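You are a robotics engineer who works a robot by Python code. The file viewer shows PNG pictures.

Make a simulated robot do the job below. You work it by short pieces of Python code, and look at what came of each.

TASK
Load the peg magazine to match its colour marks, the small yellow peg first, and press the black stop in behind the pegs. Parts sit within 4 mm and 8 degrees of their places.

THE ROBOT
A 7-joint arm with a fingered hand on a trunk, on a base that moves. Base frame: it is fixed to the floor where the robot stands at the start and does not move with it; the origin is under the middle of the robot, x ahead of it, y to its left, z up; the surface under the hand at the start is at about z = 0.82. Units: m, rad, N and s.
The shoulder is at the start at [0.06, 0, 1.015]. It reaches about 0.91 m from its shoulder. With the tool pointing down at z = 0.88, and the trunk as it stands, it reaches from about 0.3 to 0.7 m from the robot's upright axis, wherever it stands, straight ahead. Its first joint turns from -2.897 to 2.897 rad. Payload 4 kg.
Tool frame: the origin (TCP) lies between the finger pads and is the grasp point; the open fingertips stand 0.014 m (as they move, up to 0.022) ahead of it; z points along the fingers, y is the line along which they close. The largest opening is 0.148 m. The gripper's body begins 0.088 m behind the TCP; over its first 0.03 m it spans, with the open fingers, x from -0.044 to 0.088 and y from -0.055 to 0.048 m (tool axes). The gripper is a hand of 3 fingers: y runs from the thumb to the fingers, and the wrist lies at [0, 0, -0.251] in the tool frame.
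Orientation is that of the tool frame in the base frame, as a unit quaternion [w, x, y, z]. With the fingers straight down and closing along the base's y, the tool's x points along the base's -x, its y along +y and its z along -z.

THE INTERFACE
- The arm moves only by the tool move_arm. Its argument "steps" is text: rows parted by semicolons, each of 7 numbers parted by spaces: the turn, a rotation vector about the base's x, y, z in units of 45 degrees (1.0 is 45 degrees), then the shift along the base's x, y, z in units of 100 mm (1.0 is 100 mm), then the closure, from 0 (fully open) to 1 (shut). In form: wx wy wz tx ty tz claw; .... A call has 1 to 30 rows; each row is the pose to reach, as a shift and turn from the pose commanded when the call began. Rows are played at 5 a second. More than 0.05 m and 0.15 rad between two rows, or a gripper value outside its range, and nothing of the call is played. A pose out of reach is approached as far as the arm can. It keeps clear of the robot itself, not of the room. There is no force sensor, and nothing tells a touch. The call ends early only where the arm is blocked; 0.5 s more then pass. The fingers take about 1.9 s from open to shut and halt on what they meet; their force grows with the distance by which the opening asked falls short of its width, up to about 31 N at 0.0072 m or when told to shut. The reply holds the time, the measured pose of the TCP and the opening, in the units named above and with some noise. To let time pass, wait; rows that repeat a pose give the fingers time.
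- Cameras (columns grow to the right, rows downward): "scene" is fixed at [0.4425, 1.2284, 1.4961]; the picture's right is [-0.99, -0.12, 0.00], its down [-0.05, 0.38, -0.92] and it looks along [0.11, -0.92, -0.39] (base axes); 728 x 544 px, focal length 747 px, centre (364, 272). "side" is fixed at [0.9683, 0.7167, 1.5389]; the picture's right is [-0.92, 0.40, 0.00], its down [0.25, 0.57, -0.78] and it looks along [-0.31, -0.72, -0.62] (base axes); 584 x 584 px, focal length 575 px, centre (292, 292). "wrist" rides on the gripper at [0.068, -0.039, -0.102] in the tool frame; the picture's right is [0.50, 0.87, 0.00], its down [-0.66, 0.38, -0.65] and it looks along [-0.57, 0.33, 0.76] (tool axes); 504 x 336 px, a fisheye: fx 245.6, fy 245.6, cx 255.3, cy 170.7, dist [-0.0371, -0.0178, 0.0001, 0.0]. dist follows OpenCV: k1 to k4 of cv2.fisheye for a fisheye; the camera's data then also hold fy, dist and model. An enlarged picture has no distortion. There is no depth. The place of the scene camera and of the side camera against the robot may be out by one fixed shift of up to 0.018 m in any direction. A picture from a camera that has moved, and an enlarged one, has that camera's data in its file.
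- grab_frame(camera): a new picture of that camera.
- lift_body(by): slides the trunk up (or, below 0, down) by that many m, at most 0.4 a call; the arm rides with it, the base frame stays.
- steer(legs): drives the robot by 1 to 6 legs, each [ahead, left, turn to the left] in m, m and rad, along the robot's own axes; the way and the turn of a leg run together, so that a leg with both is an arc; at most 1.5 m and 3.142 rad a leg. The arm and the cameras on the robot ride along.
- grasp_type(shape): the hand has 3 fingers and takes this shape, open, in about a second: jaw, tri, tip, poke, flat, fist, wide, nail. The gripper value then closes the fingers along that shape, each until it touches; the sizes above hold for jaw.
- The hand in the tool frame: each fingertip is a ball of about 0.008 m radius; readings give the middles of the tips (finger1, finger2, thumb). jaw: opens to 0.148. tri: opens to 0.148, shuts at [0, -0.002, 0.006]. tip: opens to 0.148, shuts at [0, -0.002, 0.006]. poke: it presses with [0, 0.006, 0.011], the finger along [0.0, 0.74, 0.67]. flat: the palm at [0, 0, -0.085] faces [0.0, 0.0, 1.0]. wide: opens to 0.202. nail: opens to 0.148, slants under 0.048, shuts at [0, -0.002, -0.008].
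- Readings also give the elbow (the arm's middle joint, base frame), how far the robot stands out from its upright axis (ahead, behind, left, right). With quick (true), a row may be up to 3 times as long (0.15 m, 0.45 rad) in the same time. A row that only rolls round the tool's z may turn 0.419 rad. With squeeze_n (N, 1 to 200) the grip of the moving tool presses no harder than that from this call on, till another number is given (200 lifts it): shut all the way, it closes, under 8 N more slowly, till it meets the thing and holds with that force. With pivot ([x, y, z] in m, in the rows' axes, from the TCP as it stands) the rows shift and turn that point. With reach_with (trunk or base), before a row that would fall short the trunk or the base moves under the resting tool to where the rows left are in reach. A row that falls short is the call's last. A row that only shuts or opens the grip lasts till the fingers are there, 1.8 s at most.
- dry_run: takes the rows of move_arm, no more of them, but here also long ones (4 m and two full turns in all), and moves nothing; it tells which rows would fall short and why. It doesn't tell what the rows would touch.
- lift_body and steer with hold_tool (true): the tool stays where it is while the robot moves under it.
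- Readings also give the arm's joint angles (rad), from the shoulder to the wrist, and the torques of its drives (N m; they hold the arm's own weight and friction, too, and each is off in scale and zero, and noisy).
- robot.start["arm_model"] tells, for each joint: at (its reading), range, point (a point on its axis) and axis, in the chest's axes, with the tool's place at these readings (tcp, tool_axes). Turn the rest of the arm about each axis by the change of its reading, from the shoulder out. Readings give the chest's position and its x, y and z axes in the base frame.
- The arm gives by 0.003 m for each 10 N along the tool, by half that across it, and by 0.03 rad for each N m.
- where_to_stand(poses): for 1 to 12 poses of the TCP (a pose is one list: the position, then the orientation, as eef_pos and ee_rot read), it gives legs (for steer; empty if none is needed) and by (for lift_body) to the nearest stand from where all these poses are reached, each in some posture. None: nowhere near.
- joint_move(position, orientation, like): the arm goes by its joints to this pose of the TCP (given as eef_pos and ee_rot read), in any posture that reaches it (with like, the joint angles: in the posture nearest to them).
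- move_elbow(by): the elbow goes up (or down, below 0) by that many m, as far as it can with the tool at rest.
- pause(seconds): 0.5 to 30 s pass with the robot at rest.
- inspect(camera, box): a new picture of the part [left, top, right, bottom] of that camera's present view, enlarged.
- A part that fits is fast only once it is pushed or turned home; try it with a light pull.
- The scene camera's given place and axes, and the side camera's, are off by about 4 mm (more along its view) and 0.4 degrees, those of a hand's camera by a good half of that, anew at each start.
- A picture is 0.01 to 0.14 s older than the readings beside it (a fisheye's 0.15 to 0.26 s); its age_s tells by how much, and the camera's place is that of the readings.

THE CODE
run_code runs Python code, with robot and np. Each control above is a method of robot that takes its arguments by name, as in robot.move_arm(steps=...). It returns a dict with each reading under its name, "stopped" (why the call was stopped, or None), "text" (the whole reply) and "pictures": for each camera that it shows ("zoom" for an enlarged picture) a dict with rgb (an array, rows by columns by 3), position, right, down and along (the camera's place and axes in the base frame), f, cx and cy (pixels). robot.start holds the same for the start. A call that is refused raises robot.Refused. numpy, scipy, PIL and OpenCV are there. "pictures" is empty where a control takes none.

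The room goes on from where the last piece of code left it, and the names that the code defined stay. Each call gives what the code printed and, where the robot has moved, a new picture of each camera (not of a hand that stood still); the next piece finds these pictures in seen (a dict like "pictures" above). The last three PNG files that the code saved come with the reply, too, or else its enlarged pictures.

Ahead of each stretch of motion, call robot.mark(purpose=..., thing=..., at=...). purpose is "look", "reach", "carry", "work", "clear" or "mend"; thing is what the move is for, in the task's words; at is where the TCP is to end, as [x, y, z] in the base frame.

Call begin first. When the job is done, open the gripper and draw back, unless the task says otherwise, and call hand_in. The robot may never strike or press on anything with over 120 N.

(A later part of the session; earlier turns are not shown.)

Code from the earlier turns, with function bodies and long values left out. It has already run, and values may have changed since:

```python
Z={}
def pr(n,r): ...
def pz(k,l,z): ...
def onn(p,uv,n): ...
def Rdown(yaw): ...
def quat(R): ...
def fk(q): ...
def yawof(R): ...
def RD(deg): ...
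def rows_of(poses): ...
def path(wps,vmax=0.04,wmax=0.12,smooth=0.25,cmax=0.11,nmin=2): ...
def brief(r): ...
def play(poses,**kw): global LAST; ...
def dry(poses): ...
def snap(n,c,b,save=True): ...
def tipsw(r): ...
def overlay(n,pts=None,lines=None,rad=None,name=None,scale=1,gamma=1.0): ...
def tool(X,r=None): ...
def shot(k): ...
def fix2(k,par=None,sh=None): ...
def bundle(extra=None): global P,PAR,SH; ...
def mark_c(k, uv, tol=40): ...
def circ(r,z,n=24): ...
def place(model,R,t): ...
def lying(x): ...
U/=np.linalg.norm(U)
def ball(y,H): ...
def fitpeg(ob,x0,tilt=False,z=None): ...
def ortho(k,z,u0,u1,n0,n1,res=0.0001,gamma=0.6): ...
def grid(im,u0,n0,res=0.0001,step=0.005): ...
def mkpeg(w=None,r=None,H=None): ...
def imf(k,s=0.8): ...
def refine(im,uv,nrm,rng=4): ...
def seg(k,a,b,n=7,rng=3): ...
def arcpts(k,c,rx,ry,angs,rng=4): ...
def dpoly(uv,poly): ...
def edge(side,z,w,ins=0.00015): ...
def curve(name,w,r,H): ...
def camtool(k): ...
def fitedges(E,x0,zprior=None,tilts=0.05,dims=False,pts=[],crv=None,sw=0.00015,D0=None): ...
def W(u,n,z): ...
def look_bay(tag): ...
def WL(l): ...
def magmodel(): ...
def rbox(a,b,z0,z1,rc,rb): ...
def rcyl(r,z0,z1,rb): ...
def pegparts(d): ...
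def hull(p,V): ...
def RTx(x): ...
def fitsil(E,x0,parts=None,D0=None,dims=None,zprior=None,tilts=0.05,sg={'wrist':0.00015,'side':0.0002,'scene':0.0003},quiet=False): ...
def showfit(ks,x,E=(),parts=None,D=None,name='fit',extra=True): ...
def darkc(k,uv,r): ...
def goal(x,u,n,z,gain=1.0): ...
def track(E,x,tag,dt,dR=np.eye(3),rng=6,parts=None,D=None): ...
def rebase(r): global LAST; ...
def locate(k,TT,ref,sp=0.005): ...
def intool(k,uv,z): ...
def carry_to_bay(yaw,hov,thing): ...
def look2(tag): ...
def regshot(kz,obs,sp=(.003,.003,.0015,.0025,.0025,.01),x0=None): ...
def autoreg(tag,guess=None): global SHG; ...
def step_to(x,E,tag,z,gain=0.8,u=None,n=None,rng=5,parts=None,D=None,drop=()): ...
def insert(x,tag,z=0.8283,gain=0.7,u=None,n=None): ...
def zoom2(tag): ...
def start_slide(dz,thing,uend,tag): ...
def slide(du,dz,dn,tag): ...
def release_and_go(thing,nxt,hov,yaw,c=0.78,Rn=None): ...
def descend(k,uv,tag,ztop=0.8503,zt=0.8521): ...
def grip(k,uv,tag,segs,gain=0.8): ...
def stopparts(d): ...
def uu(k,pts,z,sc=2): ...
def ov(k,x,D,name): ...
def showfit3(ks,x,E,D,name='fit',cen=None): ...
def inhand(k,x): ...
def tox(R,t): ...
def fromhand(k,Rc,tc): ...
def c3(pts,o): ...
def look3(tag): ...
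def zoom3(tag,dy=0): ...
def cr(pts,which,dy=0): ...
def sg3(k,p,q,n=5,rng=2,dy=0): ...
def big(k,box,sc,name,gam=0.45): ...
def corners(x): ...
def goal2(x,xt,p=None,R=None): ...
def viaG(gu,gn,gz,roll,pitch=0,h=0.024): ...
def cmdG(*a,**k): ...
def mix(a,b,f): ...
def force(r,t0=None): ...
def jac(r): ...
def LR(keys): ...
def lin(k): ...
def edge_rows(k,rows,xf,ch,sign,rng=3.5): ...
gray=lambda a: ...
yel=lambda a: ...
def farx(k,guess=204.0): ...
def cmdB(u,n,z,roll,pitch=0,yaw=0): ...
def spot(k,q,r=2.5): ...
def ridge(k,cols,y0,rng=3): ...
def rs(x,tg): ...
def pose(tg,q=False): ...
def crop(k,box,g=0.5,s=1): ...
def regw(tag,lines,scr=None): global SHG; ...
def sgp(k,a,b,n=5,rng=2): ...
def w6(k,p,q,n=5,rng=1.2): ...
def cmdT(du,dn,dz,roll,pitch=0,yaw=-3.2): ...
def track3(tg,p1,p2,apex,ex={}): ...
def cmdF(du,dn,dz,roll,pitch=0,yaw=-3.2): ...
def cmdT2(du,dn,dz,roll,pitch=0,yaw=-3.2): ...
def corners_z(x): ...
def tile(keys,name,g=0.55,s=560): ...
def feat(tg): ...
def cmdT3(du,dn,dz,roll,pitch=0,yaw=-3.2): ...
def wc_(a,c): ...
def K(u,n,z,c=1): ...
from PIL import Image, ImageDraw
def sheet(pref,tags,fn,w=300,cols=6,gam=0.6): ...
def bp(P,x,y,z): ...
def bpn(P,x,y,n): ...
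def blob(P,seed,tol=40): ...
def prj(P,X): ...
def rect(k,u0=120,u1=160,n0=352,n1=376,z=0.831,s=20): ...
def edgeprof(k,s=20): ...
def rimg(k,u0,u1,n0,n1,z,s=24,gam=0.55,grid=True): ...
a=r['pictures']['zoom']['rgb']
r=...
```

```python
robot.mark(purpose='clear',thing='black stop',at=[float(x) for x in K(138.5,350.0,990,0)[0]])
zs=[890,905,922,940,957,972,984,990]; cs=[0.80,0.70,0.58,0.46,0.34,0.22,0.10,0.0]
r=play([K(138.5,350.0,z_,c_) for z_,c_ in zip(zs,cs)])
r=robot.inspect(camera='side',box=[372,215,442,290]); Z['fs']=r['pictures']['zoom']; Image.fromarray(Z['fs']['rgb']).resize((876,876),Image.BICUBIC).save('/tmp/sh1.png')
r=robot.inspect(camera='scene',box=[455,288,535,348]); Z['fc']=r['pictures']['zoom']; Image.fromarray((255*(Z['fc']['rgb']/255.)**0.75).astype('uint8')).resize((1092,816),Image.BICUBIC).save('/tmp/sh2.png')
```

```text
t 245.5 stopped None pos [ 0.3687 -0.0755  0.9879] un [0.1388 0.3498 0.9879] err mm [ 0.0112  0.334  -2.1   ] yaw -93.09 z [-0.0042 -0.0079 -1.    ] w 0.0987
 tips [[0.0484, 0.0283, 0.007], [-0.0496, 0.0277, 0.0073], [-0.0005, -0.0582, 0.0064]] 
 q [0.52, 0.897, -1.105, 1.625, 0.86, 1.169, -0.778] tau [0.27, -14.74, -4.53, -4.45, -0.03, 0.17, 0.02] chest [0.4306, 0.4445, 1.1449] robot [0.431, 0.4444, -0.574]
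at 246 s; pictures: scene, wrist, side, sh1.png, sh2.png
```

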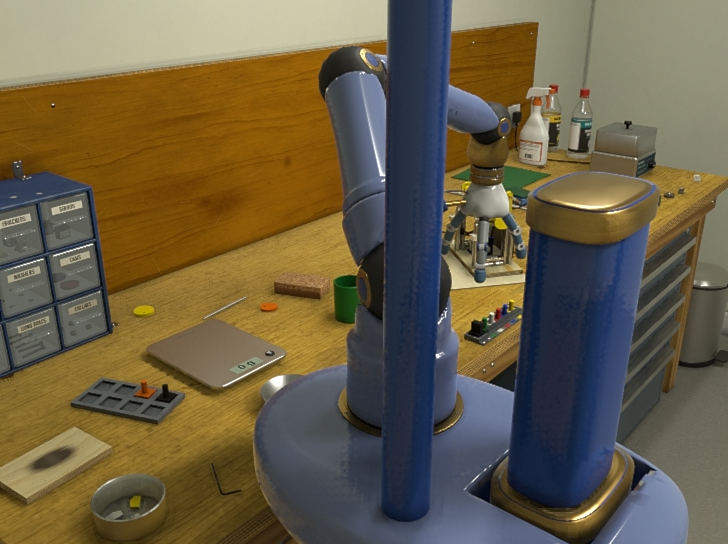

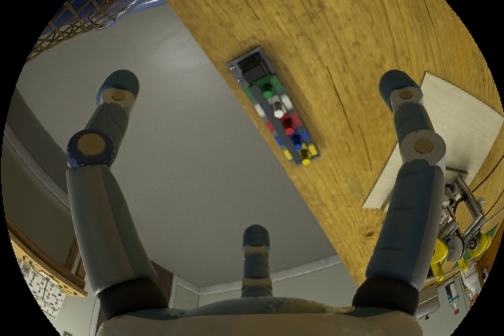

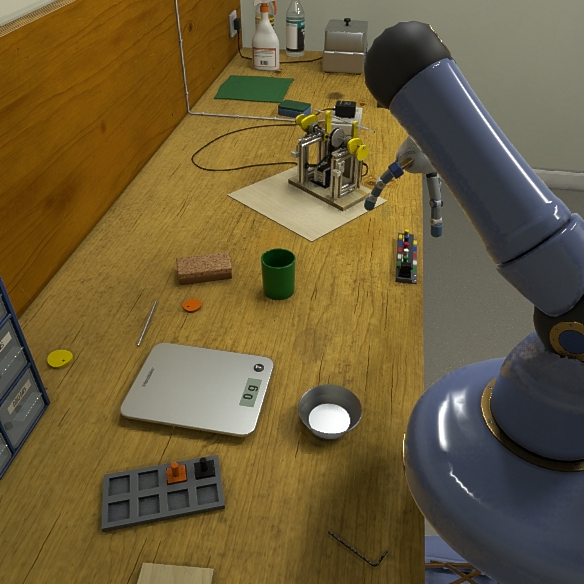

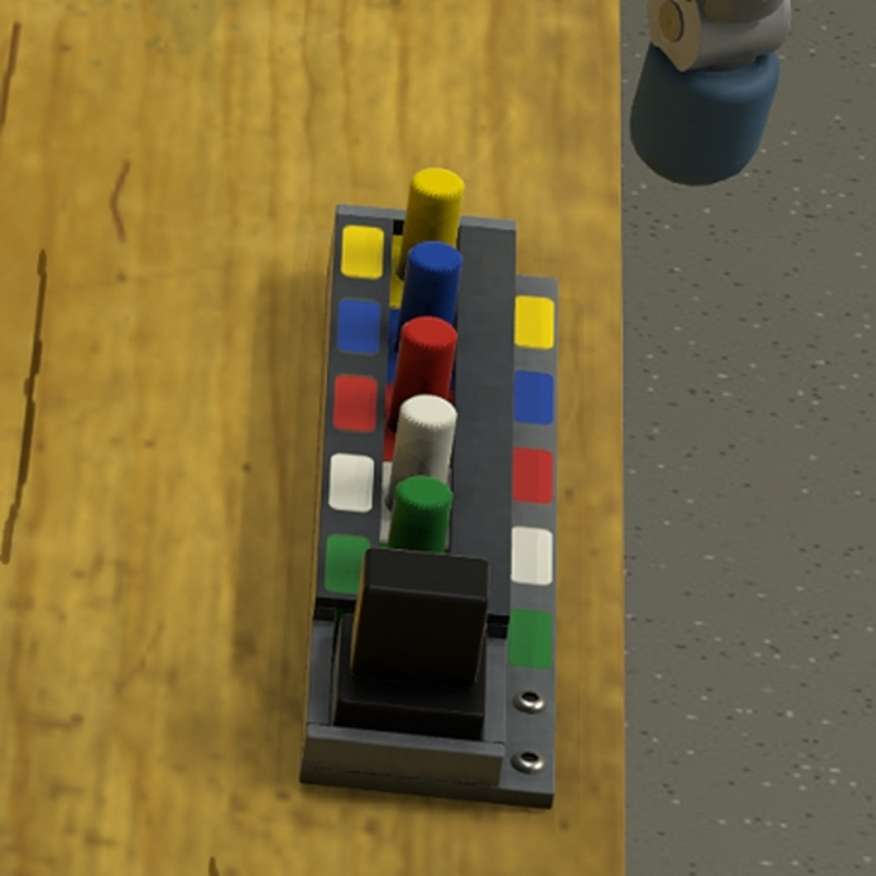

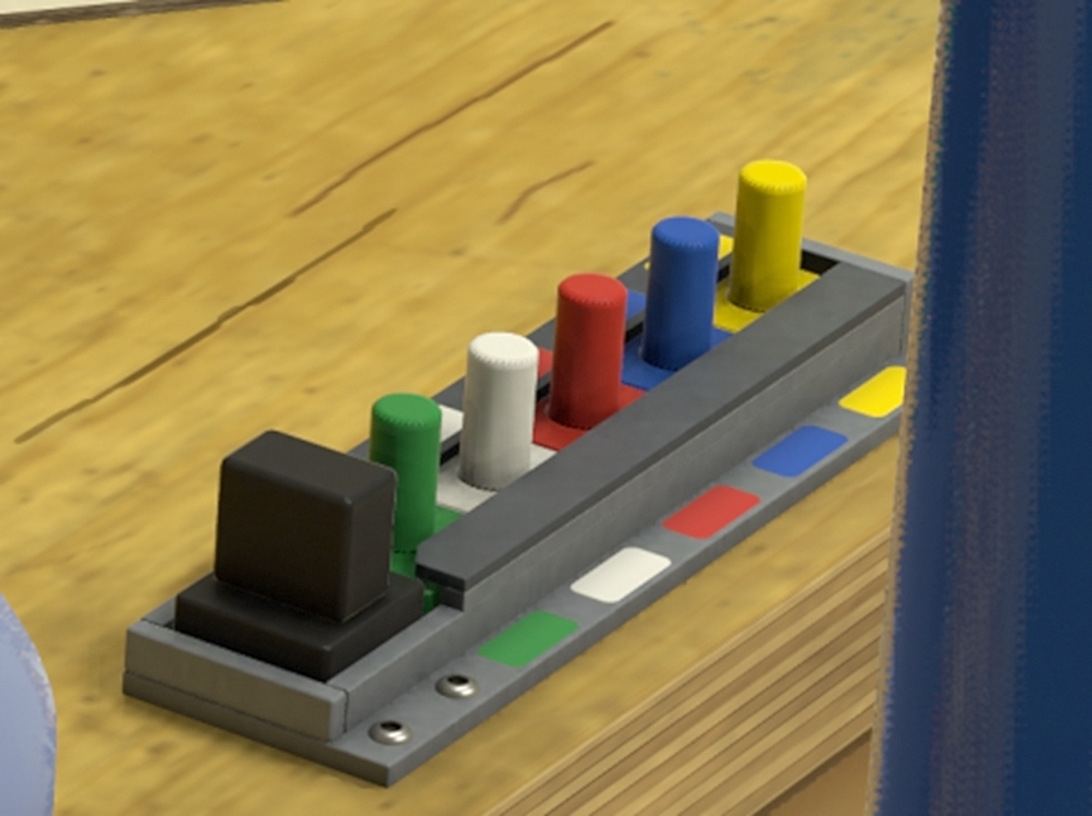

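```python
r=robot.inspect(camera='wrist',box=[205,35,345,175]); Z['fw']=r['pictures']['zoom']
rimg('fw',-15,165,312,378,0.8323,s=8,gam=0.6).save('/tmp/sh1.png')
S=Z['fs']; C=Z['fc']
mk=[];st=[]
for s,t in [((362,251),70),((358,325),35),((355,402),45),((351,483),70)]:
    x,y,a=blob(S,(int(s[0]/1.5),int(s[1]/1.5)),t); mk.append(bp(S,x,y,0.8366)@U*1e3)
mk.append(mk[-1]+np.diff(mk).mean())
for s,t in [((436,185),22),((433,258),16),((428,333),20),((427,411),25),((422,493),14)]:
    x,y,a=blob(S,(int(s[0]/1.5),int(s[1]/1.5)),t); st.append(bp(S,x,y,0.8526)@U*1e3)
print('stem minus mark along the channel, mm',np.round(np.array(st)-np.array(mk),1))
```

```text
stem minus mark along the channel, mm [-1.5 -1.8 -1.8 -2.2 -2.2]
at 246 s; pictures: sh1.png
```

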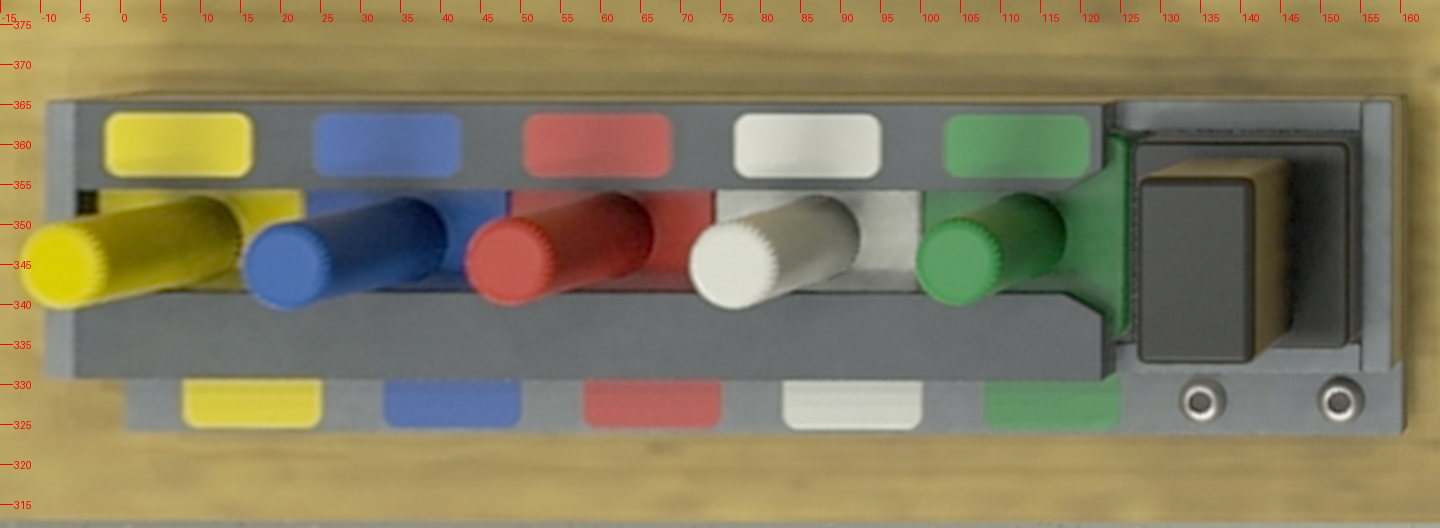

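Request:
hand_in()

```text
Handed in.
```

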